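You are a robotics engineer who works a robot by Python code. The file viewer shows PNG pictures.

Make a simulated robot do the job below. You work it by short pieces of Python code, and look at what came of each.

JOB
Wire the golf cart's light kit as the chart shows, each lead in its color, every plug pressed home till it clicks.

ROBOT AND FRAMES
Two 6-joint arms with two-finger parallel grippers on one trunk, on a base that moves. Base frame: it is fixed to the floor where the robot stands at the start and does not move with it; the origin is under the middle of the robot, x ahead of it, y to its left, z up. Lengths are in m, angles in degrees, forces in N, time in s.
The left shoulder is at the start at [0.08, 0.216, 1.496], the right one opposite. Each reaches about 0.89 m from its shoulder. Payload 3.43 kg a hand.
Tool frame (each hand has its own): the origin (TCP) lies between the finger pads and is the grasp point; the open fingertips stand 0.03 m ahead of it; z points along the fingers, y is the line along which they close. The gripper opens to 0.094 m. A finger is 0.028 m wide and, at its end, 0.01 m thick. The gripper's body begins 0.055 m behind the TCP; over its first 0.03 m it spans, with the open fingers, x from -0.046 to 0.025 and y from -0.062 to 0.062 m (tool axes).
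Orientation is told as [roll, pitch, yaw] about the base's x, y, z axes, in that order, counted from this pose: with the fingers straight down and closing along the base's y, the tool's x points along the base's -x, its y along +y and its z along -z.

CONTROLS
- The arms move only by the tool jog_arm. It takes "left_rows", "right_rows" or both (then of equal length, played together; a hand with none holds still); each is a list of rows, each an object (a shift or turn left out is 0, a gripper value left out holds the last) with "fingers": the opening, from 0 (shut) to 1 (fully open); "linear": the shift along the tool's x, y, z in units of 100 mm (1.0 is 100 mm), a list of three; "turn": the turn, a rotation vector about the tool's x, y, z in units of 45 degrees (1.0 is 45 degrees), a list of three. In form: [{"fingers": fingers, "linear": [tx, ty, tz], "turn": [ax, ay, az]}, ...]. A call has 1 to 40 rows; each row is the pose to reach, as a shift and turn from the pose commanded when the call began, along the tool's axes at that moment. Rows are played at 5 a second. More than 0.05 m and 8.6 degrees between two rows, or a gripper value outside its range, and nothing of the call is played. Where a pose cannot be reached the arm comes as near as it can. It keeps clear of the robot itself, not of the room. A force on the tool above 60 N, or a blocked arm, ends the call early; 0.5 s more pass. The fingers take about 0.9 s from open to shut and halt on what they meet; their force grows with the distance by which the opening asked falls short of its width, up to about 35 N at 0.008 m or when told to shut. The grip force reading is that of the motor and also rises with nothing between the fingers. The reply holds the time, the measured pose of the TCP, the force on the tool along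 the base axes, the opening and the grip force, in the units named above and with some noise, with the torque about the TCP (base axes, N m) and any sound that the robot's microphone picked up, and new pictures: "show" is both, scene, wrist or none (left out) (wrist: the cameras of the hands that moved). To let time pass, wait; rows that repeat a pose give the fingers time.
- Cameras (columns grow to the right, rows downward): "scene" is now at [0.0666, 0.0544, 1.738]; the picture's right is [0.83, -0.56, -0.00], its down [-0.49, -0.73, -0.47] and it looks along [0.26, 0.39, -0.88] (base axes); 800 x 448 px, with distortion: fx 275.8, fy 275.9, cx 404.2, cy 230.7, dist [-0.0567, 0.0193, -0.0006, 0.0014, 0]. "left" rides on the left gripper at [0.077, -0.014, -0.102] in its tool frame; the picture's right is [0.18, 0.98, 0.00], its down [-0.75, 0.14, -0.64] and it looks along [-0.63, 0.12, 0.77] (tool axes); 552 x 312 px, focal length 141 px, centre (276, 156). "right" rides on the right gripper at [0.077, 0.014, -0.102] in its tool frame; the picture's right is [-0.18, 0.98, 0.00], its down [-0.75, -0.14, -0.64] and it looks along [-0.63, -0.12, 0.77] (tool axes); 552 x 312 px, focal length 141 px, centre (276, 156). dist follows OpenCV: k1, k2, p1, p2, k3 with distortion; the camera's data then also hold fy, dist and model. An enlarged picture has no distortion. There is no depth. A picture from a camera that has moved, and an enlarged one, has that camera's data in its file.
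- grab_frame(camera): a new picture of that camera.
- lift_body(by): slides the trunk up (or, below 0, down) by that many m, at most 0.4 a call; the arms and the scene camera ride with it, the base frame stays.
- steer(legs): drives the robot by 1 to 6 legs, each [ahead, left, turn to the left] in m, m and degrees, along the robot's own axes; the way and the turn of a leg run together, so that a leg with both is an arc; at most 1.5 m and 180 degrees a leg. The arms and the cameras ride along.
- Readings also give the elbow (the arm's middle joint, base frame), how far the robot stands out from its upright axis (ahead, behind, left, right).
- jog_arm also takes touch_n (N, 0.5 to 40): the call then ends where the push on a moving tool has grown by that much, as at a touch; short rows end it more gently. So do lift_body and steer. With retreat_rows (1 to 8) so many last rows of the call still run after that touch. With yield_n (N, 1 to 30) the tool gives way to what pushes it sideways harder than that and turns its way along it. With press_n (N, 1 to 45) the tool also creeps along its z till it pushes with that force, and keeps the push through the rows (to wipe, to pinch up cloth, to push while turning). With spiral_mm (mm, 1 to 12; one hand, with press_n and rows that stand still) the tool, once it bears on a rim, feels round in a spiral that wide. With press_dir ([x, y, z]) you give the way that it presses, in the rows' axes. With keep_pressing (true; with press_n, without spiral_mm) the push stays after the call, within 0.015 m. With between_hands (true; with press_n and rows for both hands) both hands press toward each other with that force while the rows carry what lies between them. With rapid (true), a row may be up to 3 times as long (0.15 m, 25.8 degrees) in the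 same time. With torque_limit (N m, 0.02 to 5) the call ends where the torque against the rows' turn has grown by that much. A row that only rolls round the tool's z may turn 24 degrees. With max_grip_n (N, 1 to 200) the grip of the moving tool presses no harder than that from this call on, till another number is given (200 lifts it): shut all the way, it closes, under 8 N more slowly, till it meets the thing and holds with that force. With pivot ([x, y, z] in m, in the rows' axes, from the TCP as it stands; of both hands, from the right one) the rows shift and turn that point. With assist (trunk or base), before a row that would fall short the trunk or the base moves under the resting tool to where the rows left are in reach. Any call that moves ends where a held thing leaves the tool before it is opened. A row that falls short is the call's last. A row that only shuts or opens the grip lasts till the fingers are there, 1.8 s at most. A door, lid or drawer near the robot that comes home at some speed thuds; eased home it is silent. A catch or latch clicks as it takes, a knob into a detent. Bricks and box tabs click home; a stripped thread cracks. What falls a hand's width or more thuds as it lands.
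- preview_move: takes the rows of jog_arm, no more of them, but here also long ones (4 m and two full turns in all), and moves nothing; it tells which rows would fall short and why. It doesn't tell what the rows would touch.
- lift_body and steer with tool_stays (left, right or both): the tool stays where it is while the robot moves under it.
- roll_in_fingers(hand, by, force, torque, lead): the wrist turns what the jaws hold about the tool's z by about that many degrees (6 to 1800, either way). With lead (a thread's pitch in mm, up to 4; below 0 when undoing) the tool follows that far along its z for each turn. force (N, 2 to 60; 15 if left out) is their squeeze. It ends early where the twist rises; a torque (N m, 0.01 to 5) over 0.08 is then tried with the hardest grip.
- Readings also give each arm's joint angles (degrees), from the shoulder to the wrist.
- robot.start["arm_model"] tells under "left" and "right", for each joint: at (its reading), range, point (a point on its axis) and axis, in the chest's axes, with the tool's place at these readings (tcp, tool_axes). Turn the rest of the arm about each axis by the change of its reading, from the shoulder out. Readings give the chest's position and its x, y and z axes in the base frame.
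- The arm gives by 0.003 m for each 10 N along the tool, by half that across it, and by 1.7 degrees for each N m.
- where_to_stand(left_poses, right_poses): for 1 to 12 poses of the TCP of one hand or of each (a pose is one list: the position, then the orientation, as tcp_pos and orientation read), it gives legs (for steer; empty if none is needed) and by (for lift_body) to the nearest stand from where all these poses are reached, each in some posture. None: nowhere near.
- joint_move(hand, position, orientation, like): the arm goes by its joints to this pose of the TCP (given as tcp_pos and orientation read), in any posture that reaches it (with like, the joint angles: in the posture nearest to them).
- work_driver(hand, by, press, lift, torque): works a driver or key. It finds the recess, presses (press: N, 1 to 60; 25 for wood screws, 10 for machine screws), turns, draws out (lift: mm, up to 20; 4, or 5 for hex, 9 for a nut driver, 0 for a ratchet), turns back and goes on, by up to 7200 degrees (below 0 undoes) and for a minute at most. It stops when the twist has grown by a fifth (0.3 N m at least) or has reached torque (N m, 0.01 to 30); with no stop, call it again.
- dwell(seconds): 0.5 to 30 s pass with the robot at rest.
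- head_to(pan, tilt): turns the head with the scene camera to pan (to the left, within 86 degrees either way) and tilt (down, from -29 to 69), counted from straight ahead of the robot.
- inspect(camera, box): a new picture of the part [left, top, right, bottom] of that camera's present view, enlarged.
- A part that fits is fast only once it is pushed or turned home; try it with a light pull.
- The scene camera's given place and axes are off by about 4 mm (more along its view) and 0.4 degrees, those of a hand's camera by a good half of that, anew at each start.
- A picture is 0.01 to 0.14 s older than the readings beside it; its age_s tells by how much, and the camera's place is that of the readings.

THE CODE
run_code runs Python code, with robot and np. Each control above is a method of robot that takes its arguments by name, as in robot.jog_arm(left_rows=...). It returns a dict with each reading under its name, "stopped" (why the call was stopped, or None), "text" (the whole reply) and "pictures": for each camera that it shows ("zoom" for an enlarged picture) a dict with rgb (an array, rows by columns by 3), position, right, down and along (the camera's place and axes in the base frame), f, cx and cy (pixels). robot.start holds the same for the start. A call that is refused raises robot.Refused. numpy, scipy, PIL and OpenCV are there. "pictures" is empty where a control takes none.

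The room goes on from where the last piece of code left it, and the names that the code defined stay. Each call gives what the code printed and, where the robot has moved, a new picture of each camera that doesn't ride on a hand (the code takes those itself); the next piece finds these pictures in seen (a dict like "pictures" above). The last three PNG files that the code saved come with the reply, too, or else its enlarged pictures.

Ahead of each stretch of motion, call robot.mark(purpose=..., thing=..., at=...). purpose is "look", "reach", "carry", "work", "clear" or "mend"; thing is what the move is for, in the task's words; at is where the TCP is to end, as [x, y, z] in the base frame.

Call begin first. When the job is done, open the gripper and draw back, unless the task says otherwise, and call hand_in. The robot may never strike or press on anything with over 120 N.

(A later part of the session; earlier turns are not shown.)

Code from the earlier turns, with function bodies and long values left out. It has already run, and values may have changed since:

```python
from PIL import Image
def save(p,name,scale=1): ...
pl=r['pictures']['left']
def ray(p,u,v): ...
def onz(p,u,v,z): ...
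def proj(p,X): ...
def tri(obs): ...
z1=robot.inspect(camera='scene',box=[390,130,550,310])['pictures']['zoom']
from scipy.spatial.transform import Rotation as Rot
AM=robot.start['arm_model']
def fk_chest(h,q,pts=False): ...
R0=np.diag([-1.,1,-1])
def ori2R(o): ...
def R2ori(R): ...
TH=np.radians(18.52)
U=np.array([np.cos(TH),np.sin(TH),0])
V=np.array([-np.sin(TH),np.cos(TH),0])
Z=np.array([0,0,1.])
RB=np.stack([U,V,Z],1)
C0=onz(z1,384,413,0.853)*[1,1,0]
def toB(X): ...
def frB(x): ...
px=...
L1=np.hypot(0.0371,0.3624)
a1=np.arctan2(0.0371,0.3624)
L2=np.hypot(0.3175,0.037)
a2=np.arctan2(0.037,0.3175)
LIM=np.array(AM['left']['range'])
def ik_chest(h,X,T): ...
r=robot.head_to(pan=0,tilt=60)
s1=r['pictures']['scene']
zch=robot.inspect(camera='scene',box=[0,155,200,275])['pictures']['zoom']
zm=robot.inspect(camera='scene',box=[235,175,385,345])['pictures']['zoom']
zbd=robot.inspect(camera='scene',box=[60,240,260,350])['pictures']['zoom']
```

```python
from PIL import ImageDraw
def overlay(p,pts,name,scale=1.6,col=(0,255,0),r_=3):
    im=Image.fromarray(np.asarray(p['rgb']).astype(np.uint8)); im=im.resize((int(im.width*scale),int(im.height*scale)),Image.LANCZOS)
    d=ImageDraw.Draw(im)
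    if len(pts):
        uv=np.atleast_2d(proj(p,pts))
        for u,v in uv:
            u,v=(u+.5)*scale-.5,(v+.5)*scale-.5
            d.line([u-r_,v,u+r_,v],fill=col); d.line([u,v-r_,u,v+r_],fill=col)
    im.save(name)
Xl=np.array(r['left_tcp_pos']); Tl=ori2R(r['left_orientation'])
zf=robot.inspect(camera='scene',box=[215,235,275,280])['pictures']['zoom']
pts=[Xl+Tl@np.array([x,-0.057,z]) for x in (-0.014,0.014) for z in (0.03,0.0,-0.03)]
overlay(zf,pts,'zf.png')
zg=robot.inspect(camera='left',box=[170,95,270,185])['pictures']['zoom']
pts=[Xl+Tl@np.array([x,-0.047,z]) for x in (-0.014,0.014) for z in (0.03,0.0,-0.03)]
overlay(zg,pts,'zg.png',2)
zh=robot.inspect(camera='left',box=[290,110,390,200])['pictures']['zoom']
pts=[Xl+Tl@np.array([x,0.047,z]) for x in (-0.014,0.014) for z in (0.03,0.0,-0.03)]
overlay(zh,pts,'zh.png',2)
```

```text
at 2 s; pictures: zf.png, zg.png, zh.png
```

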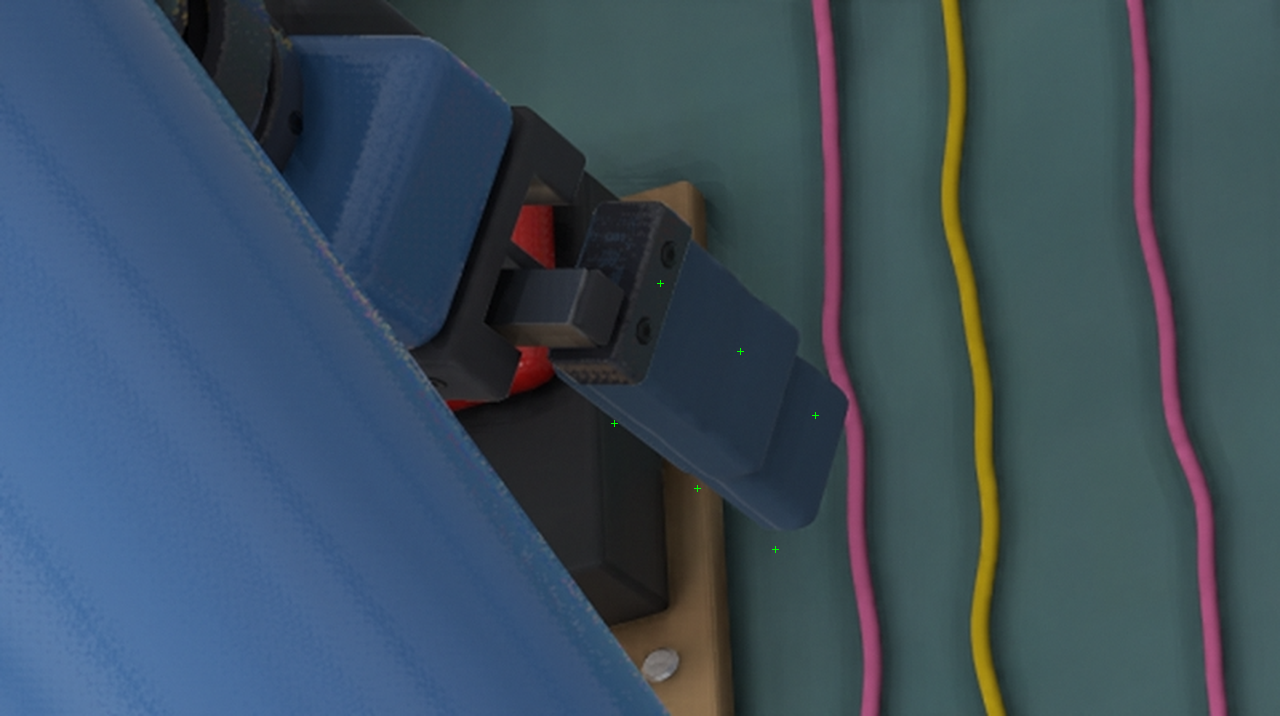

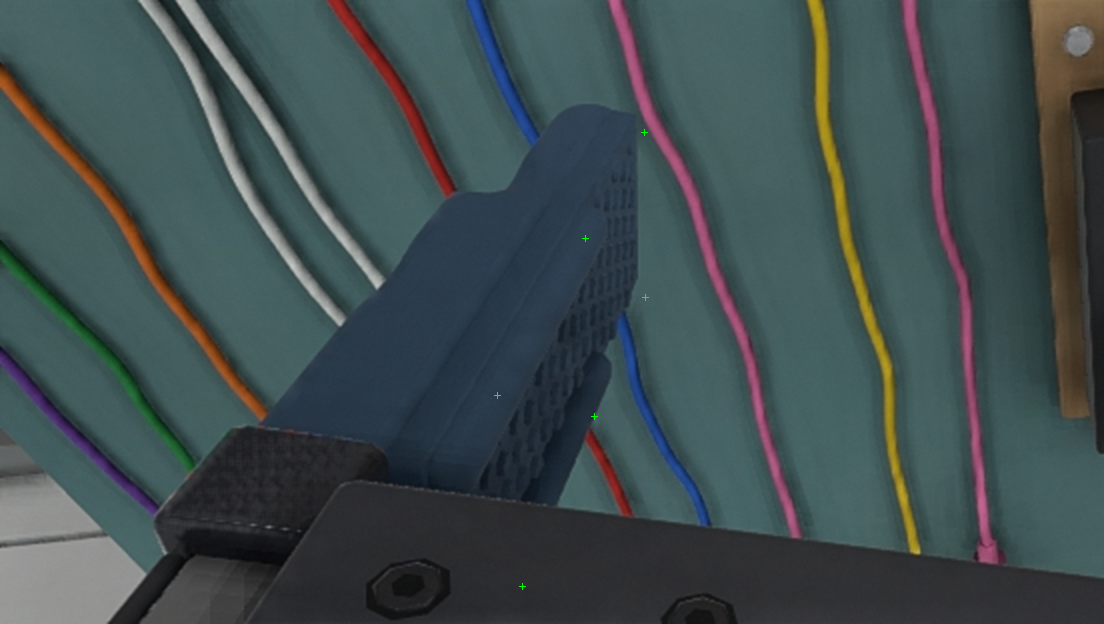

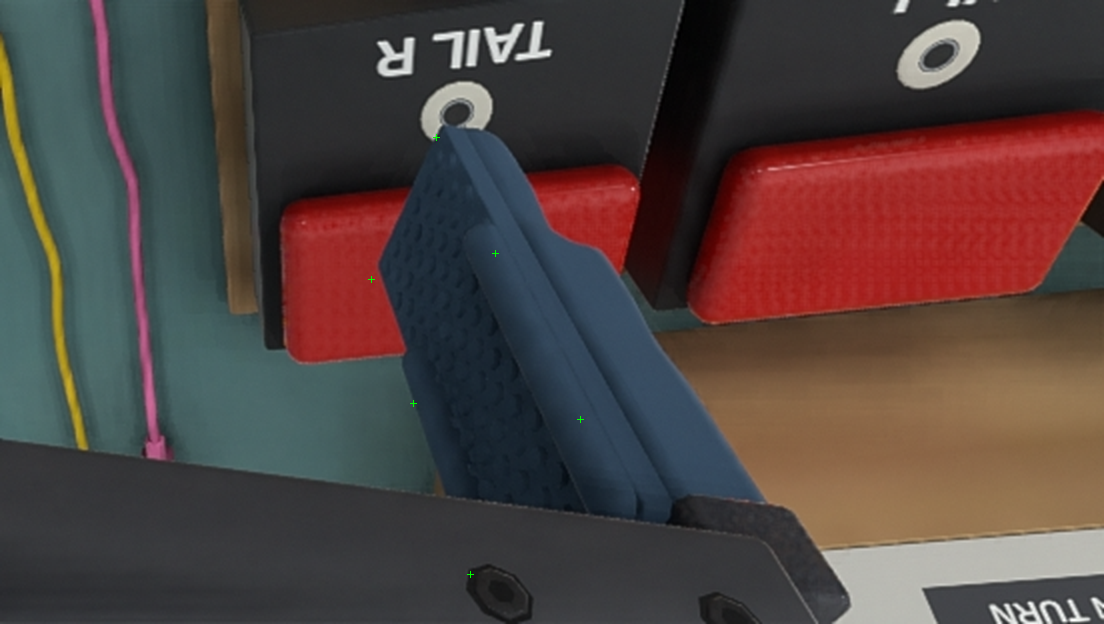

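```python
ZT=0.853; PW=0.013; PL=0.024
def Rz(deg): return Rot.from_euler('z',deg,degrees=True).as_matrix()
def tool_from_plug(P,a,n,alpha,clear=0.001,front=0.002):
    al=np.radians(alpha); a=np.asarray(a,float); n=np.asarray(n,float)
    z=np.sin(al)*a-np.cos(al)*n; x=np.cos(al)*a+np.sin(al)*n; y=np.cross(z,x)
    a1=PL/2-front-0.028*np.cos(al); n1=-PW/2+clear
    X=P+a1*a+n1*n+0.014*x-0.03*z
    return X,np.stack([x,y,z],1)
def margin(q):
    m=np.minimum(q-LIM[:,0],LIM[:,1]-q); m[2]=99; m[3]-=15; return m.min()
def ikB(h,st,X,T):
    # st: u0,v0,heading (bench frame), chest z ; X,T in bench frame
    Rr=Rz(st[2]); return ik_chest(h,Rr.T@(X-np.array([st[0],st[1],st[3]])),Rr.T@T)
eu,ev,ez=np.eye(3)
for alpha in (45,50,55):
  res=[]
  for u0 in (-0.34,-0.30,-0.26):
    best=[]
    for dv in np.arange(-0.1,0.31,0.05):
      for hd in (0,-15,-30):
        for zc in np.arange(1.25,1.51,0.025):
          st=(u0,dv,hd,zc); ms=[]
          for un in (0.05,0.12):
              s=ikB('left',st,*tool_from_plug(np.array([un,0,0.86]),-eu,ez,alpha)); ms.append(max([margin(q) for q in s],default=-99))
          for uf in (0.39,0.46):
              s=ikB('right',st,*tool_from_plug(np.array([uf,0,0.86]),eu,ez,alpha)); ms.append(max([margin(q) for q in s],default=-99))
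          best.append((min(ms),dv,hd,zc))
    best.sort(reverse=True); print(alpha,u0,np.round(best[:4],3).tolist())
    print('    hd0',np.round([b for b in best if b[2]==0][:4],3).tolist())
```

```text
45 -0.34 [[-10.57, 0.2, -15.0, 1.3], [-14.115, 0.2, -15.0, 1.275], [-16.884, 0.15, -15.0, 1.3], [-17.334, 0.2, -15.0, 1.25]]
    hd0 [[-17.658, 0.05, 0.0, 1.325], [-18.314, 0.0, 0.0, 1.35], [-19.612, 0.1, 0.0, 1.275], [-21.546, 0.05, 0.0, 1.3]]
45 -0.3 [[-5.103, 0.2, -15.0, 1.35], [-7.234, 0.15, -15.0, 1.375], [-7.83, 0.0, 0.0, 1.425], [-7.848, 0.05, 0.0, 1.4]]
    hd0 [[-7.83, 0.0, 0.0, 1.425], [-7.848, 0.05, 0.0, 1.4], [-11.127, 0.1, 0.0, 1.35], [-12.352, 0.05, 0.0, 1.375]]
45 -0.26 [[2.308, 0.15, -15.0, 1.45], [0.706, 0.3, -30.0, 1.35], [0.085, 0.15, -15.0, 1.425], [-0.828, 0.05, 0.0, 1.45]]
    hd0 [[-0.828, 0.05, 0.0, 1.45], [-4.933, 0.1, 0.0, 1.4], [-5.476, 0.0, 0.0, 1.45], [-5.687, 0.05, 0.0, 1.425]]
50 -0.34 [[-13.426, 0.15, -15.0, 1.325], [-17.12, 0.15, -15.0, 1.3], [-17.241, 0.2, -15.0, 1.25], [-20.448, 0.15, -15.0, 1.275]]
    hd0 [[-21.879, 0.05, 0.0, 1.3], [-23.025, 0.0, 0.0, 1.325], [-23.115, 0.1, 0.0, 1.25], [-25.561, 0.05, 0.0, 1.275]]
50 -0.3 [[-7.519, 0.15, -15.0, 1.375], [-8.874, 0.3, -30.0, 1.275], [-8.948, 0.2, -15.0, 1.325], [-11.514, 0.15, -15.0, 1.35]]
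    hd0 [[-13.103, 0.0, 0.0, 1.4], [-15.316, 0.1, 0.0, 1.325], [-17.02, 0.05, 0.0, 1.35], [-17.693, 0.0, 0.0, 1.375]]
50 -0.26 [[0.812, 0.3, -30.0, 1.35], [-0.238, 0.15, -15.0, 1.425], [-2.65, 0.2, -15.0, 1.375], [-2.753, 0.3, -30.0, 1.325]]
    hd0 [[-6.061, 0.0, 0.0, 1.45], [-6.099, 0.05, 0.0, 1.425], [-9.562, 0.1, 0.0, 1.375], [-10.776, 0.05, 0.0, 1.4]]
55 -0.34 [[-20.554, 0.15, -15.0, 1.275], [-23.196, 0.1, -15.0, 1.3], [-23.556, 0.15, -15.0, 1.25], [-26.393, 0.1, -15.0, 1.275]]
    hd0 [[-27.408, 0.0, 0.0, 1.3], [-27.855, -0.05, 0.0, 1.325], [-29.178, 0.05, 0.0, 1.25], [-31.145, 0.0, 0.0, 1.275]]
55 -0.3 [[-8.604, 0.3, -30.0, 1.275], [-11.461, 0.3, -30.0, 1.25], [-11.677, 0.15, -15.0, 1.35], [-12.087, 0.25, -30.0, 1.3]]
    hd0 [[-21.331, 0.05, 0.0, 1.325], [-22.498, 0.0, 0.0, 1.35], [-22.51, -0.05, 0.0, 1.375], [-22.612, 0.1, 0.0, 1.275]]
55 -0.26 [[-2.585, 0.3, -30.0, 1.325], [-2.754, 0.25, -30.0, 1.375], [-4.843, 0.15, -15.0, 1.4], [-5.588, 0.25, -30.0, 1.35]]
    hd0 [[-11.425, 0.0, 0.0, 1.425], [-13.826, 0.1, 0.0, 1.35], [-14.853, 0.15, 0.0, 1.3], [-15.506, 0.05, 0.0, 1.375]]
at 2 s; pictures: none, as the robot has not moved
```

```python
last=r
def pose(h,rr=None):
    rr=rr or last
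    return np.array(rr[h+'_tcp_pos'],float),ori2R(rr[h+'_orientation'])
def rel_row(X0,T0,X,T,g=None):
    row={'linear':(T0.T@(X-X0)/0.1).tolist(),'turn':(Rot.from_matrix(T0.T@T).as_rotvec()/np.radians(45)).tolist()}
    if g is not None: row['fingers']=float(g)
    return row
X0,T0=pose('right')
rows=[rel_row(X0,T0,np.array([x,-0.03,0.86]),T0) for x in np.arange(0.4,-0.1,-0.025)]
pv=robot.preview_move(right_rows=rows); print(pv['text'])
for alpha in (50,55):
  for u0 in (-0.22,-0.18,-0.14):
    best=[]
    for dv in np.arange(-0.1,0.41,0.05):
      for hd in (0,-15,-30):
        for zc in np.arange(1.3,1.51,0.025):
          st=(u0,dv,hd,zc); ms=[]
          for un in (0.05,0.1):
              s=ikB('left',st,*tool_from_plug(np.array([un,0,0.86]),-eu,ez,alpha)); ms.append(max([margin(q) for q in s],default=-99))
          for uf in (0.39,0.46):
              s=ikB('right',st,*tool_from_plug(np.array([uf,0,0.86]),eu,ez,alpha)); ms.append(max([margin(q) for q in s],default=-99))
          best.append((min(ms),dv,hd,zc))
    best.sort(reverse=True); print(alpha,u0,np.round(best[:3],3).tolist(),'  hd0',np.round([b for b in best if b[2]==0][:2],3).tolist())
```

```text
right hand would fall short: row 10, 11, 12, 13, 14, 15, 16, 17, 18, 19, 20 (row 10: the arm would meet the robot's body; short by 0.026 m and 0.0 degrees; no clear posture reaches the last pose from here; it does with the base -0.3 m ahead and 0.0 to the left; with assist the robot looks for a place from which the rows are in reach)
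50 -0.22 [[8.555, 0.15, -15.0, 1.475], [8.07, 0.35, -30.0, 1.35], [6.759, 0.3, -30.0, 1.4]]   hd0 [[2.614, 0.1, 0.0, 1.45], [2.498, 0.0, 0.0, 1.5]]
50 -0.18 [[13.233, 0.15, -15.0, 1.5], [12.167, 0.35, -30.0, 1.375], [9.016, 0.4, -30.0, 1.3]]   hd0 [[6.135, 0.1, 0.0, 1.475], [5.787, 0.05, 0.0, 1.5]]
50 -0.14 [[16.062, 0.35, -30.0, 1.4], [13.398, 0.15, -15.0, 1.5], [13.03, 0.4, -30.0, 1.325]]   hd0 [[10.899, 0.15, 0.0, 1.475], [10.649, 0.1, 0.0, 1.5]]
55 -0.22 [[4.811, 0.35, -30.0, 1.325], [4.728, 0.3, -30.0, 1.375], [3.45, 0.15, -15.0, 1.45]]   hd0 [[-2.35, 0.1, 0.0, 1.425], [-3.278, 0.0, 0.0, 1.475]]
55 -0.18 [[9.163, 0.3, -30.0, 1.4], [8.624, 0.35, -30.0, 1.35], [7.92, 0.15, -15.0, 1.475]]   hd0 [[1.347, 0.15, 0.0, 1.425], [0.965, 0.1, 0.0, 1.45]]
55 -0.14 [[13.281, 0.15, -15.0, 1.5], [13.241, 0.35, -30.0, 1.375], [12.978, 0.3, -30.0, 1.425]]   hd0 [[6.695, 0.15, 0.0, 1.45], [5.279, 0.1, 0.0, 1.475]]
at 2 s; pictures: scene
```

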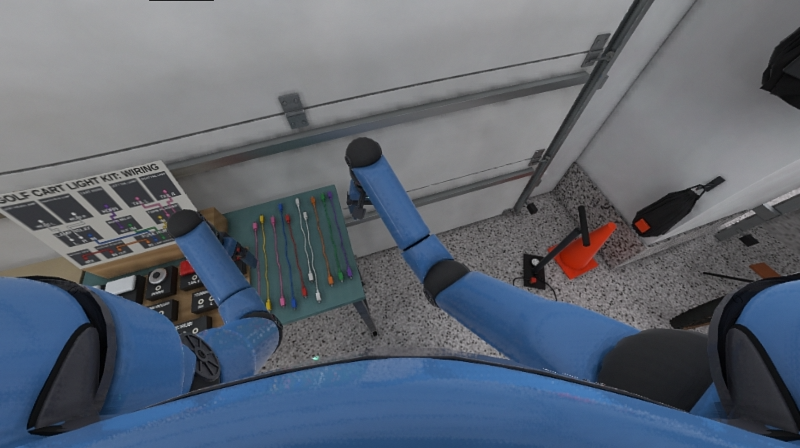

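```python
k=1.6
for nm,a,b in [('horn',(624,313),(955,216)),('tailL',(862,245),(791,236)),('fIN',(900,393),(813,97)),('relIN',(641,468),(1047,60))]:
    X,e=tri([(zbd,a[0]/k,a[1]/k),(pl,b[0]/2,b[1]/2)]); print(nm,toB(X),np.round(e,4))
print('hub TURN',toB(onz(zbd,861/k,576/k,0.895)))
print('chart base corners',toB(onz(zm,297/k,185/k,0.853)),toB(onz(zm,297/k,245/k,0.853)),toB(onz(zm,237/k,135/k,0.93)))
print('board corner',toB(onz(zf,690/k,181/k,0.865)),'tailR box foot',toB(onz(zf,666/k,606/k,0.865)))
for nm,a,b in [('chart TR',(995/k,32/k),None)]: pass
zq=robot.inspect(camera='right',box=[440,0,552,112])['pictures']['zoom']; save(zq,'zq.png',2)
def ins_pose(u,v,yaw,alpha=55,z=0.905):
    return tool_from_plug(np.array([u,v,z]),-ez,Rz(yaw)@(-eu),alpha)
def mg(h,st,XT): return max([margin(q) for q in ikB(h,st,*XT)],default=-99)
RS=[(0.22,0.415),(0.13,0.469),(0.22,0.643),(0.22,0.755),(0.13,0.85),(0.04,0.47),(0.04,0.58),(0.04,0.75)]
LS=[(0.13,0.4345),(0.22,0.527),(0.13,0.66),(0.22,0.87),(0.04,0.88),(0.13,0.5)]
best=[]
for u0 in np.arange(-0.40,-0.25,0.02):
  for v0 in np.arange(0.36,0.6,0.03):
    for hd in (-10,0,10):
      for zc in np.arange(1.25,1.48,0.03):
        st=(u0,v0,hd,zc)
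        m1=min(mg('right',st,tool_from_plug(np.array([uf,vl,0.86]),eu,ez,55)) for uf,vl in [(0.45,0.028),(0.46,0.16),(0.397,0.335),(0.42,0.3)])
        if m1<5: continue
        m2=min(mg('right',st,ins_pose(u,v,15)) for u,v in RS); m3=min(mg('left',st,ins_pose(u,v,-15)) for u,v in LS)
        best.append((min(m1,m2,m3),m1,m2,m3,u0,v0,hd,zc))
best.sort(reverse=True); print(np.round(best[:12],2))
```

```text
horn [0.2152 0.6214 0.906 ] [0.0009 0.0009]
tailL [0.1944 0.4827 0.9415] [0.0008 0.0008]
fIN [0.1273 0.4867 0.9069] [0.0029 0.0029]
relIN [0.1283 0.6055 0.9047] [0.0006 0.0006]
hub TURN [0.0425 0.5049 0.895 ]
chart base corners [0.4627 0.4248 0.853 ] [0.3954 0.4251 0.853 ] [0.468  0.4329 0.93  ]
board corner [0.3062 0.349  0.865 ] tailR box foot [0.2005 0.3582 0.865 ]
[[ 7.01  7.01  7.46 10.17 -0.26  0.45 10.    1.43]
 [ 6.62  6.62  8.08 12.48 -0.28  0.45 10.    1.43]
 [ 6.41  6.41  8.9  14.97 -0.3   0.45 10.    1.43]
 [ 5.49  7.4   5.49  5.66 -0.26  0.42 10.    1.4 ]
 [ 4.41  5.28  4.41 11.63 -0.26  0.48  0.    1.46]
 [ 3.32  5.08  3.32  8.79 -0.32  0.42 10.    1.37]
 [ 2.98  5.92  2.98  3.1  -0.32  0.45  0.    1.37]
 [ 2.52  8.21  2.52  3.16 -0.28  0.45  0.    1.4 ]
 [ 2.24  5.08  2.24  6.   -0.3   0.42 10.    1.37]
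 [ 1.37  5.21  1.37  3.36 -0.28  0.42 10.    1.37]
 [ 1.12  8.44  5.36  1.12 -0.26  0.45  0.    1.4 ]
 [ 0.72  5.47  0.72  0.89 -0.26  0.42 10.    1.37]]
at 2 s; pictures: zq.png
```

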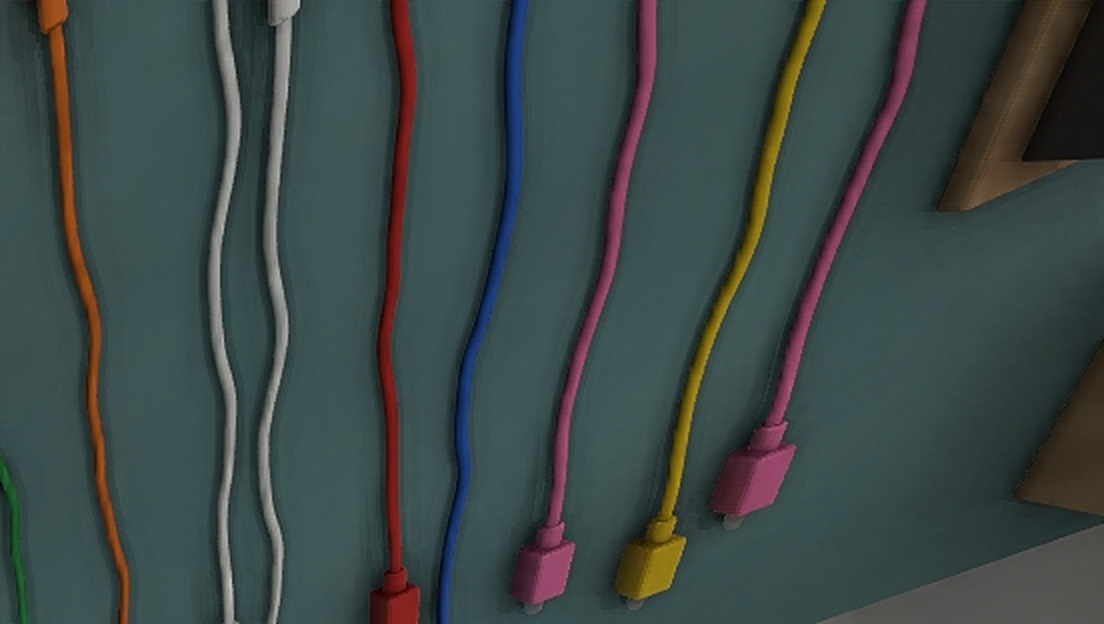

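```python
from scipy.interpolate import PchipInterpolator, CubicSpline
def att(psi,tau,rho): return Rz(psi)@Rot.from_euler('y',-tau,degrees=True).as_matrix()@R0@Rz(rho)
def track(h,st,XT,q0):
    q=np.array(q0,float); out=[]
    for X,T in XT:
        s=ikB(h,st,X,T)
        if not s: out.append(np.full(7,np.nan)); continue
        c=[q+((x-q+180)%360-180) for x in s]
        q=min(c,key=lambda x:np.abs(x-q).sum()); out.append(q)
    return np.array(out)
for st in [(-0.31,0.40,0,1.40),(-0.31,0.54,0,1.38)]:
  print(st)
  for vl,uf in [(0.029,0.45),(0.059,0.45),(0.097,0.446),(0.136,0.384),(0.159,0.459),(0.207,0.39),(0.226,0.456),(0.26,0.40),(0.303,0.42),(0.331,0.397)]:
    Xp,Tp=tool_from_plug(np.array([uf,vl,0.86]),eu,ez,55); Xi=np.array([0.08,vl,1.15])
    o=[]
    for rho in (-180,180):
        XT=[(Xi+(Xp-Xi)*s,att(0,35+20*s,rho*s)) for s in np.linspace(0,1,30)]
        q0=[q for q in ikB('right',st,*XT[0]) if q[5]<0][0]
        Q=track('right',st,XT,q0); o.append((rho,np.round(Q[-1]).tolist(),round(min(margin(q) for q in Q),1)))
    print(vl,max(o,key=lambda x:x[2]))
```

```text
(-0.31, 0.4, 0, 1.4)
0.029 (180, [18.0, 30.0, 0.0, 48.0, 32.0, -28.0, 141.0], np.float64(-16.2))
0.059 (180, [14.0, 28.0, 0.0, 52.0, 26.0, -28.0, 148.0], np.float64(-19.3))
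0.097 (180, [10.0, 25.0, 0.0, 56.0, 18.0, -28.0, 158.0], np.float64(-22.4))
0.136 (-180, [7.0, 12.0, 0.0, 75.0, 10.0, -33.0, -192.0], np.float64(-24.6))
0.159 (-180, [3.0, 26.0, 0.0, 54.0, 6.0, -25.0, -187.0], np.float64(-25.3))
0.207 (-180, [-3.0, 13.0, 0.0, 74.0, -5.0, -32.0, -174.0], np.float64(-25.4))
0.226 (-180, [-5.0, 26.0, 0.0, 55.0, -9.0, -26.0, -169.0], np.float64(-24.8))
0.26 (-180, [-10.0, 15.0, 0.0, 70.0, -15.0, -32.0, -161.0], np.float64(-23.2))
0.303 (-180, [-14.0, 21.0, 0.0, 62.0, -23.0, -31.0, -151.0], np.float64(-19.9))
0.331 (-180, [-19.0, 18.0, 0.0, 66.0, -28.0, -34.0, -146.0], np.float64(-17.2))
(-0.31, 0.54, 0, 1.38)
0.029 (180, [nan, nan, nan, nan, nan, nan, nan], np.float64(-9.7))
0.059 (180, [28.0, 41.0, 0.0, 32.0, 49.0, -31.0, 118.0], np.float64(-10.7))
0.097 (180, [25.0, 34.0, 0.0, 45.0, 40.0, -33.0, 130.0], np.float64(-11.9))
0.136 (180, [24.0, 18.0, 0.0, 70.0, 31.0, -40.0, 141.0], np.float64(-13.3))
0.159 (180, [18.0, 31.0, 0.0, 50.0, 30.0, -31.0, 143.0], np.float64(-16.1))
0.207 (180, [15.0, 15.0, 0.0, 75.0, 21.0, -38.0, 154.0], np.float64(-21.1))
0.226 (180, [11.0, 26.0, 0.0, 58.0, 18.0, -31.0, 158.0], np.float64(-22.8))
0.26 (-180, [8.0, 15.0, 0.0, 75.0, 12.0, -36.0, -194.0], np.float64(-25.0))
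0.303 (-180, [3.0, 17.0, 0.0, 71.0, 4.0, -34.0, -185.0], np.float64(-26.6))
0.331 (-180, [-1.0, 13.0, 0.0, 77.0, -1.0, -35.0, -179.0], np.float64(-26.8))
at 2 s; pictures: none, as the robot has not moved
```

```python
def T2att(T,ref=(0,0,0)):
    z=T[:,2]; tau=np.degrees(np.arccos(np.clip(-z[2],-1,1)))
    psi=np.degrees(np.arctan2(z[1],z[0])) if tau>2 else ref[0]
    psi=ref[0]+(psi-ref[0]+180)%360-180
    M=att(psi,tau,0).T@T; rho=np.degrees(np.arctan2(M[1,0],M[0,0])); rho=ref[2]+(rho-ref[2]+180)%360-180
    return np.array([psi,tau,rho])
def poseB(h,rr=None):
    X,T=pose(h,rr); return toB(X),RB.T@T
def stand(rr=None):
    rr=rr or last; c=toB(np.array(rr['chest position'])); ax=np.array(rr['chest axes'][0])
    return (c[0],c[1],np.degrees(np.arctan2(ax[1],ax[0])-TH),c[2])
ATT={'left':np.array([-18.6,0,0.]),'right':np.array([-18.6,0,0.])}
def curve(h,keys,vmax=0.04,wmax=8.0,start=None):
    # keys: (pos, att, gap or None) in the bench frame; gives dense samples and their cost
    if start is None:
        X0,T0=poseB(h); a0=T2att(T0,ATT[h])
    else: X0,a0=start
    K=[np.r_[X0,a0]]+[np.r_[k[0],k[1]] for k in keys]; K=np.array(K)
    c=[max(np.linalg.norm(K[i+1,:3]-K[i,:3])/vmax,np.linalg.norm(K[i+1,3:]-K[i,3:])/wmax,0.3) for i in range(len(K)-1)]
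    s=np.r_[0,np.cumsum(c)]
    f=PchipInterpolator(s,K) if len(K)>2 else (lambda x:K[0]+np.outer(np.atleast_1d(x)/s[-1],K[1]-K[0]))
    ss=np.linspace(0,s[-1],400); D=f(ss); Rr=Rot.from_matrix([att(*d[3:]) for d in D])
    dc=np.maximum(np.linalg.norm(np.diff(D[:,:3],axis=0),axis=1)/vmax,np.degrees((Rr[:-1].inv()*Rr[1:]).magnitude())/wmax)+1e-9
    return f,ss,np.r_[0,np.cumsum(dc)]
def ease(n,r0=2.0,r1=3.0):
    t=np.arange(n)+0.5
    w=np.minimum(1,np.minimum((t+0.3)/(r0+0.3) if r0 else 1,(n-t+0.1)/(r1+0.1) if r1 else 1)); w=w*np.ones(n)
    return np.cumsum(w)/w.sum(),w.max()/w.sum()
def plan(left=None,right=None,n=None,vmax=0.04,wmax=8.0,r0=2.0,r1=3.0):
    cv={h:curve(h,k,vmax,wmax) for h,k in (('left',left),('right',right)) if k}
    need=max(c[2][-1] for c in cv.values()); m=n or 1
    while ease(m,r0,r1)[1]*need>1.0: m+=1
    e=ease(m,r0,r1)[0]; out={}
    for h,(f,ss,cc) in cv.items(): out[h]=f(np.interp(e*cc[-1],cc,ss))
    return out
def rows_of(h,D,gap=None,gfrom=0):
    X0,T0=poseB(h); rows=[]
    for i,d in enumerate(D):
        rows.append(rel_row(X0,T0,d[:3],att(*d[3:]),None if gap is None or i<gfrom else np.clip(gap/0.094,0,1)))
    return rows
def check(P,st=None):
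    for h,D in P.items():
        Q=track(h,st or stand(),[(d[:3],att(*d[3:])) for d in D],last[h+'_joint angles'])
        print(h,len(D),'rows; margin',round(min(margin(q) for q in Q),1),'max step',np.round(np.nanmax(np.abs(np.diff(Q,axis=0))),1) if len(Q)>1 else 0,'end',np.round(Q[-1]))
def prev(P):
    kw={h+'_rows':rows_of(h,D[np.unique(np.linspace(0,len(D)-1,min(40,len(D))).astype(int))]) for h,D in P.items()}
    print(robot.preview_move(**kw)['text'])
def brief(rr):
    print('t',rr['time_s'],'stopped',rr['stopped'],'stand',np.round(stand(rr),4))
    for h in ('left','right'):
        X,T=poseB(h,rr); print(' ',h,X,np.round(T2att(T,ATT[h]),1),'F',np.round(np.array(rr[h+'_force'])@RB,1),'gap',rr[h+'_finger_gap'],rr[h+'_finger_force'],'q',rr[h+'_joint angles'])
    known=('time_s','left_','right_','trunk travel','robot x','stands out','chest','head pan')
    for l in rr['text'].split('\n'):
        if not l.startswith(known): print('  >',l)
LOG=[]
def upd(rr,quiet=False):
    global last
    last=rr; LOG.append({k:v for k,v in rr.items() if k!='pictures'})
    for h in ('left','right'): ATT[h]=T2att(poseB(h)[1],ATT[h])
    if not quiet: brief(rr)
    return rr
def go(P,gaps={},gfrom={},**kw):
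    n=len(next(iter(P.values()))); assert n<=40,n
    a={h+'_rows':rows_of(h,D,gaps.get(h),gfrom.get(h,0)) for h,D in P.items()}
    rr=robot.jog_arm(**a,**kw)
    for h,D in P.items():
        if not rr['stopped']: ATT[h]=D[-1][3:].copy()
    return upd(rr)
SA=(-0.31,0.40,0,1.40)
def to_now(pos,a,st=SA):
    s=stand(); d=s[2]-st[2]
    return (np.array([s[0],s[1],s[3]])+Rz(d)@(np.array(pos)-np.array([st[0],st[1],st[3]])),np.array(a)+[d,0,0])
P=plan(left=[to_now((0.12,0.66,1.04),(-15,35,0))],right=[to_now((0.30,0.26,0.99),(0,55,-180))])
check(P); prev(P)
Xp,Tp=tool_from_plug(np.array([0.40,0.26,0.86]),eu,ez,55); print(Xp)
for rho in (-90,90):
  for psi in (0,30,60):
    for tau in (50,70):
        s=ikB('right',SA,np.array([0.22,0.33,1.30]),att(psi,tau,rho)); print(rho,psi,tau,np.round(s[1] if s[1][5]<0 else s[0]))
```

```text
left 26 rows; margin -6.3 max step 3.1 end [ 18.  -9.   0. 138.  18. -98. -25.]
right 26 rows; margin 0.9 max step 8.8 end [ -12.    3.    0.  106.  -12.  -55. -166.]
right hand would fall short: row 26 (row 26: joint 6 at its end (1 is at the shoulder); short by 0.001 m and 14.0 degrees; another posture of the arm reaches the last pose; with assist the robot looks for a place from which the rows are in reach)
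[0.3774 0.26   0.8832]
-90 0 50 [ -26.   35.    0.  135.  -24. -121.  -85.]
-90 0 70 [-29.  22.   0. 141. -28. -95. -82.]
-90 30 50 [ -12.   35.    0.  137.   16. -122.  -93.]
-90 30 70 [-10.  21.   0. 143.  19. -95. -95.]
-90 60 50 [  -1.   38.    0.  127.   49. -121. -105.]
-90 60 70 [   3.   27.    0.  130.   58.  -99. -111.]
90 0 50 [ -26.   35.    0.  135.  -24. -121.   95.]
90 0 70 [-29.  22.   0. 141. -28. -95.  98.]
90 30 50 [ -12.   35.    0.  137.   16. -122.   87.]
90 30 70 [-10.  21.   0. 143.  19. -95.  85.]
90 60 50 [  -1.   38.    0.  127.   49. -121.   75.]
90 60 70 [  3.  27.   0. 130.  58. -99.  69.]
at 2 s; pictures: scene
```

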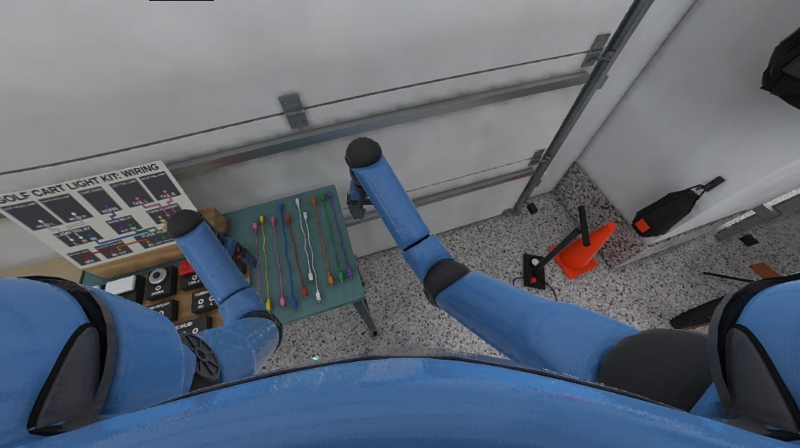

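```python
def margin(q):
    lo=q-LIM[:,0]; lo[3]-=12; m=np.minimum(lo,LIM[:,1]-q); m[2]=99; return m.min()
def rows_of(h,D,gap=None,gfrom=0):
    X0,T0=poseB(h); rows=[]; pv=np.zeros(3)
    for i,d in enumerate(D):
        row=rel_row(X0,T0,d[:3],att(*d[3:]),None if gap is None or i<gfrom else np.clip(gap/0.094,0,1))
        w=np.array(row['turn']); n=np.linalg.norm(w)
        if n>1:
            w2=w*(n-8)/n
            if np.linalg.norm(w2-pv)<np.linalg.norm(w-pv): w=w2
        pv=w; row['turn']=w.tolist(); rows.append(row)
    return rows
P=plan(left=[to_now((0.13,0.66,1.03),(-15,35,0))],right=[to_now((0.33,0.26,0.97),(0,55,-180))])
check(P); prev(P); print([np.round(x['turn'],2).tolist() for x in rows_of('right',P['right'])[-4:]])
```

```text
left 26 rows; margin 8.4 max step 2.9 end [ 17.  -9.   0. 136.  18. -96. -25.]
right 26 rows; margin 1.0 max step 8.8 end [ -11.    7.    0.   97.  -12.  -50. -166.]
every row is in reach
[[1.63, -0.16, -3.39], [1.74, -0.08, -3.48], [1.82, -0.02, -3.53], [1.84, 0.0, -3.55]]
at 2 s; pictures: scene
```

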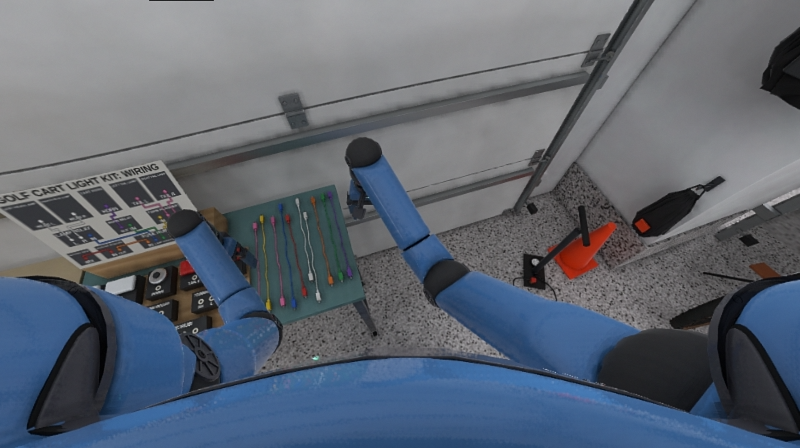

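```python
def leg_to(u,v,hd):
    s=stand(); d=Rz(-s[2])@np.array([u-s[0],v-s[1],0]); t=hd-s[2]; th=np.radians(t)
    k=1 if abs(th)<1e-4 else (th/2)/np.sin(th/2)
    d=k*(Rz(-t/2)@d); return [float(d[0]),float(d[1]),float(t)]
robot.mark(purpose='reach',thing='first pink lead',at=frB([0.33,0.26,0.97]).tolist())
go(P,gaps={'right':0.026,'left':0.05})
lg=leg_to(*SA[:3]); print(lg)
upd(robot.steer(legs=[lg]))
```

```text
t 7.3 stopped None stand [ -0.3819  -0.0181 -18.52     1.4958]
  left [0.1163 0.0879 1.1256] [-33.3  35.    0.1] F [-0.3 -0.1  0.7] gap 0.0502 0.1 q [16.7, -8.9, 0.0, 136.0, 17.6, -95.9, -24.9]
  right [ 0.1797 -0.3538  1.0653] [ -18.5   55.1 -179.7] F [ 0.3  0.1 -0.7] gap 0.0261 0.1 q [-10.9, 7.3, 0.0, 97.1, -11.5, -50.4, -166.1]
  > left joints allow a turn about the tool's z of: [140.0, -190.0]
  > right joints allow a turn about the tool's z of: [330.0, 0.0]
[0.003690642871107509, 0.4260739368092238, 18.52]
t 10.7 stopped None stand [-0.3155  0.3845  0.5727  1.4955]
  left [0.1201 0.6483 1.1251] [-14.2  35.1   0.1] F [ 0.2 -1.1  0.3] gap 0.0502 0.0 q [16.8, -9.0, 0.0, 136.0, 17.6, -95.9, -25.0]
  right [0.3252 0.2514 1.0666] [   0.4   55.  -180.1] F [ 0.1 -0.9 -0.3] gap 0.0261 0.2 q [-11.0, 7.2, 0.0, 97.1, -11.8, -50.4, -166.0]
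at 11 s; pictures: scene
```

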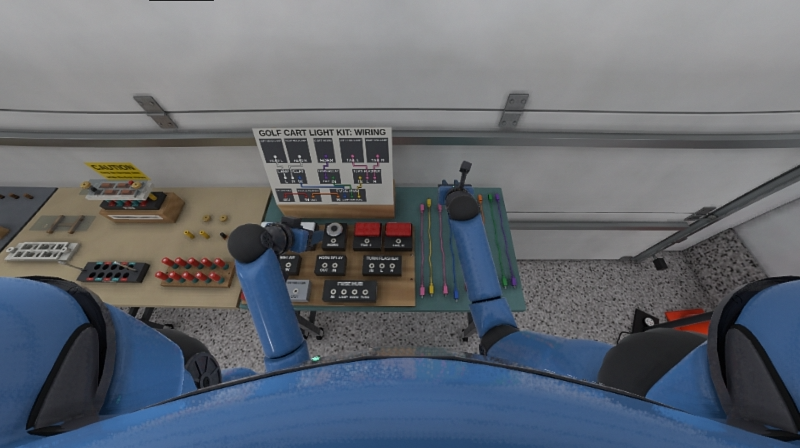

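```python
PICS=[]
def full(cam):
    p=robot.grab_frame(camera=cam)['pictures'][cam]; p['cam']=cam; p['t']=last['time_s']; return p
def zoom(cam,box):
    p=robot.inspect(camera=cam,box=[float(b) for b in box])['pictures']['zoom']; p['cam']=cam; p['t']=last['time_s']; p['rd']=LOG[-1]; PICS.append(p); p['id']=len(PICS)-1; return p
def zoom_at(cam,XB,half=46,fp=None):
    fp=fp or full(cam); u,v=proj(fp,frB(XB)); H,W=fp['rgb'].shape[:2]; hh=half*H/W
    u=np.clip(u,half,W-half); v=np.clip(v,hh,H-hh)
    return zoom(cam,[u-half,v-hh,u+half,v+hh])
a=zoom('scene',[245,120,405,210]); save(a,'a.png',1.6)
b2=zoom('scene',[255,210,430,310]); save(b2,'b.png',1.6)
m2=zoom('scene',[400,180,540,320])
fl=full('left'); fr=full('right')
im=Image.new('RGB',(1104,1248)); im.paste(Image.fromarray(fl['rgb']).resize((1104,624),Image.LANCZOS),(0,0)); im.paste(Image.fromarray(fr['rgb']).resize((1104,624),Image.LANCZOS),(0,624)); im.save('c.png')
```

```text
at 11 s; pictures: a.png, b.png, c.png
```

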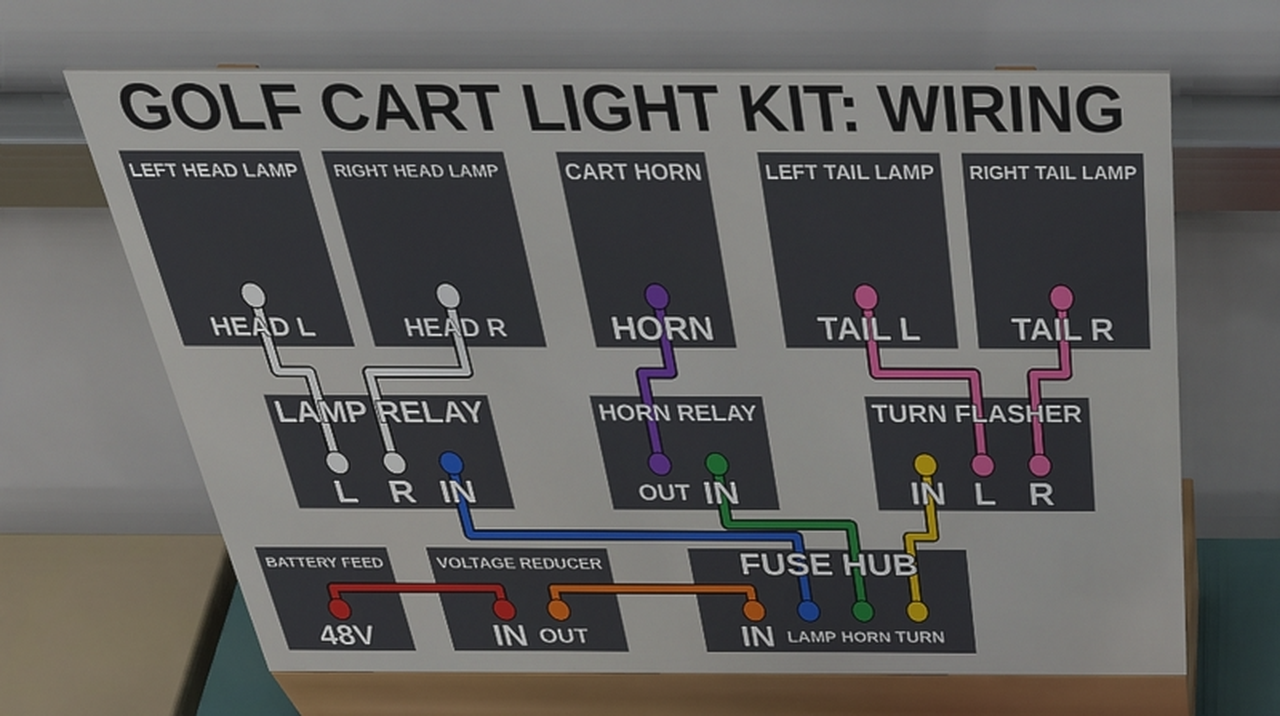

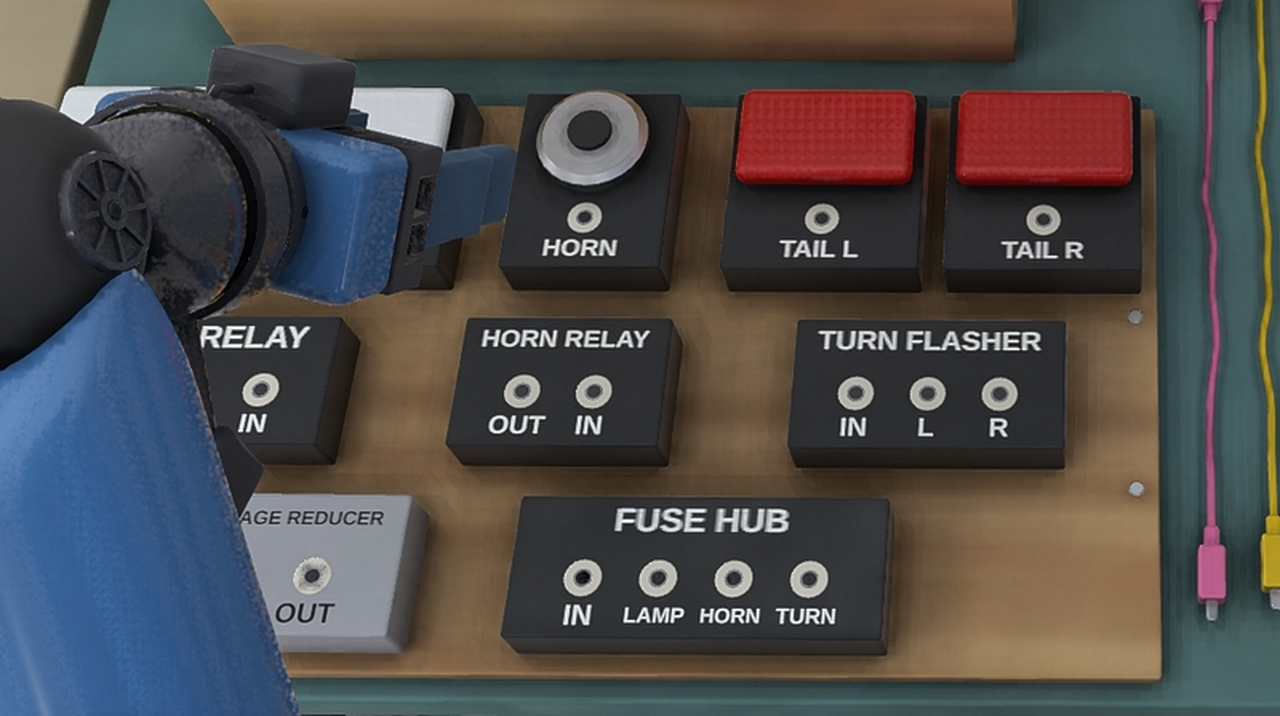

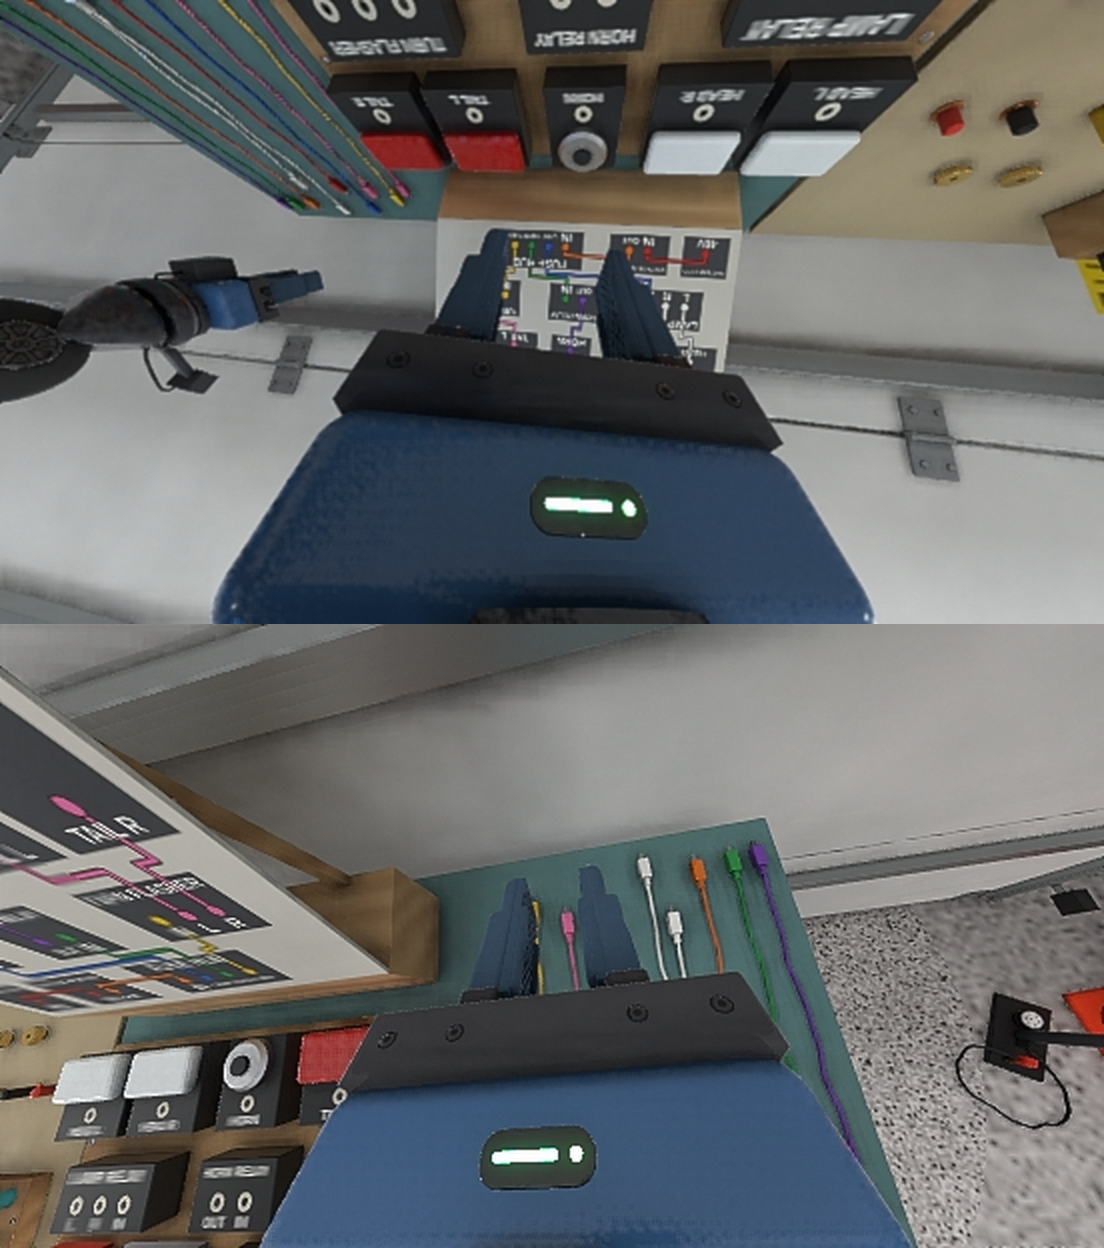

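```python
k=1.6
init={'HORN':(584,217),'TAILL':(821,218),'TAILR':(1042,219),'LRIN':(260,389),'HROUT':(521,391),'HRIN':(593,391),'FIN':(855,393),'FL':(927,393),'FR':(999,394),'VOUT':(311,576),'HIN':(582,577),'HLAMP':(657,578),'HHORN':(733,578),'HTURN':(808,579)}
X,e=tri([(b2,584/k,217/k),(fl,584/2,113/2),(fr,246/2,(1104-624)/2),(pl,955/2,216/2)]); print(toB(X),e)
X,e=tri([(b2,821/k,218/k),(fl,474/2,115/2),(pl,791/2,236/2)]); print(toB(X),e)
X,e=tri([(b2,521/k,391/k),(fr,216/2,(1203-624)/2)]); print(toB(X),e)
X,e=tri([(b2,855/k,393/k),(fl,402/2,5/2),(pl,813/2,97/2)]); print(toB(X),e)
SK={n:toB(onz(b2,u/k,v/k,0.9)) for n,(u,v) in init.items()}
SK['HEADR']=toB(onz(fl,703/2,112/2,0.9)); SK['HEADL']=toB(onz(fl,827/2,111/2,0.9))
SK['LRR']=SK['LRIN']+[0,0.032,0]; SK['LRL']=SK['LRIN']+[0,0.064,0]; SK['VIN']=SK['VOUT']+[0,0.032,0]; SK['BAT']=SK['VOUT']+[0,0.13,0]
for n in SK: print(n,SK[n])
```

```text
[0.2247 0.6418 0.8885] [0.006334863814519699, 0.0037838850570798446, 0.0038906349237401157, 0.0021759944325650967]
[0.2268 0.5243 0.8883] [0.005491404518229958, 0.002904366672508941, 0.003098942783592993]
[0.1337 0.6531 0.8916] [0.0030742793243458758, 0.003074279324345701]
[0.1329 0.5005 0.8907] [0.005189861082799885, 0.0029738330007472655, 0.0027671688529916816]
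HORN [0.225  0.6362 0.9   ]
TAILL [0.2259 0.5199 0.9   ]
TAILR [0.2267 0.4114 0.9   ]
LRIN [0.1324 0.7747 0.9   ]
HROUT [0.1329 0.6527 0.9   ]
HRIN [0.1333 0.6191 0.9   ]
FIN [0.1337 0.4966 0.9   ]
FL [0.1342 0.463  0.9   ]
FR [0.1341 0.4294 0.9   ]
VOUT [0.0434 0.732  0.9   ]
HIN [0.0444 0.6116 0.9   ]
HLAMP [0.0443 0.5783 0.9   ]
HHORN [0.0447 0.5445 0.9   ]
HTURN [0.0447 0.5112 0.9   ]
HEADR [0.2132 0.7572 0.9   ]
HEADL [0.2135 0.8623 0.9   ]
LRR [0.1324 0.8067 0.9   ]
LRL [0.1324 0.8387 0.9   ]
VIN [0.0434 0.764  0.9   ]
BAT [0.0434 0.862  0.9   ]
at 11 s; pictures: none, as the robot has not moved
```

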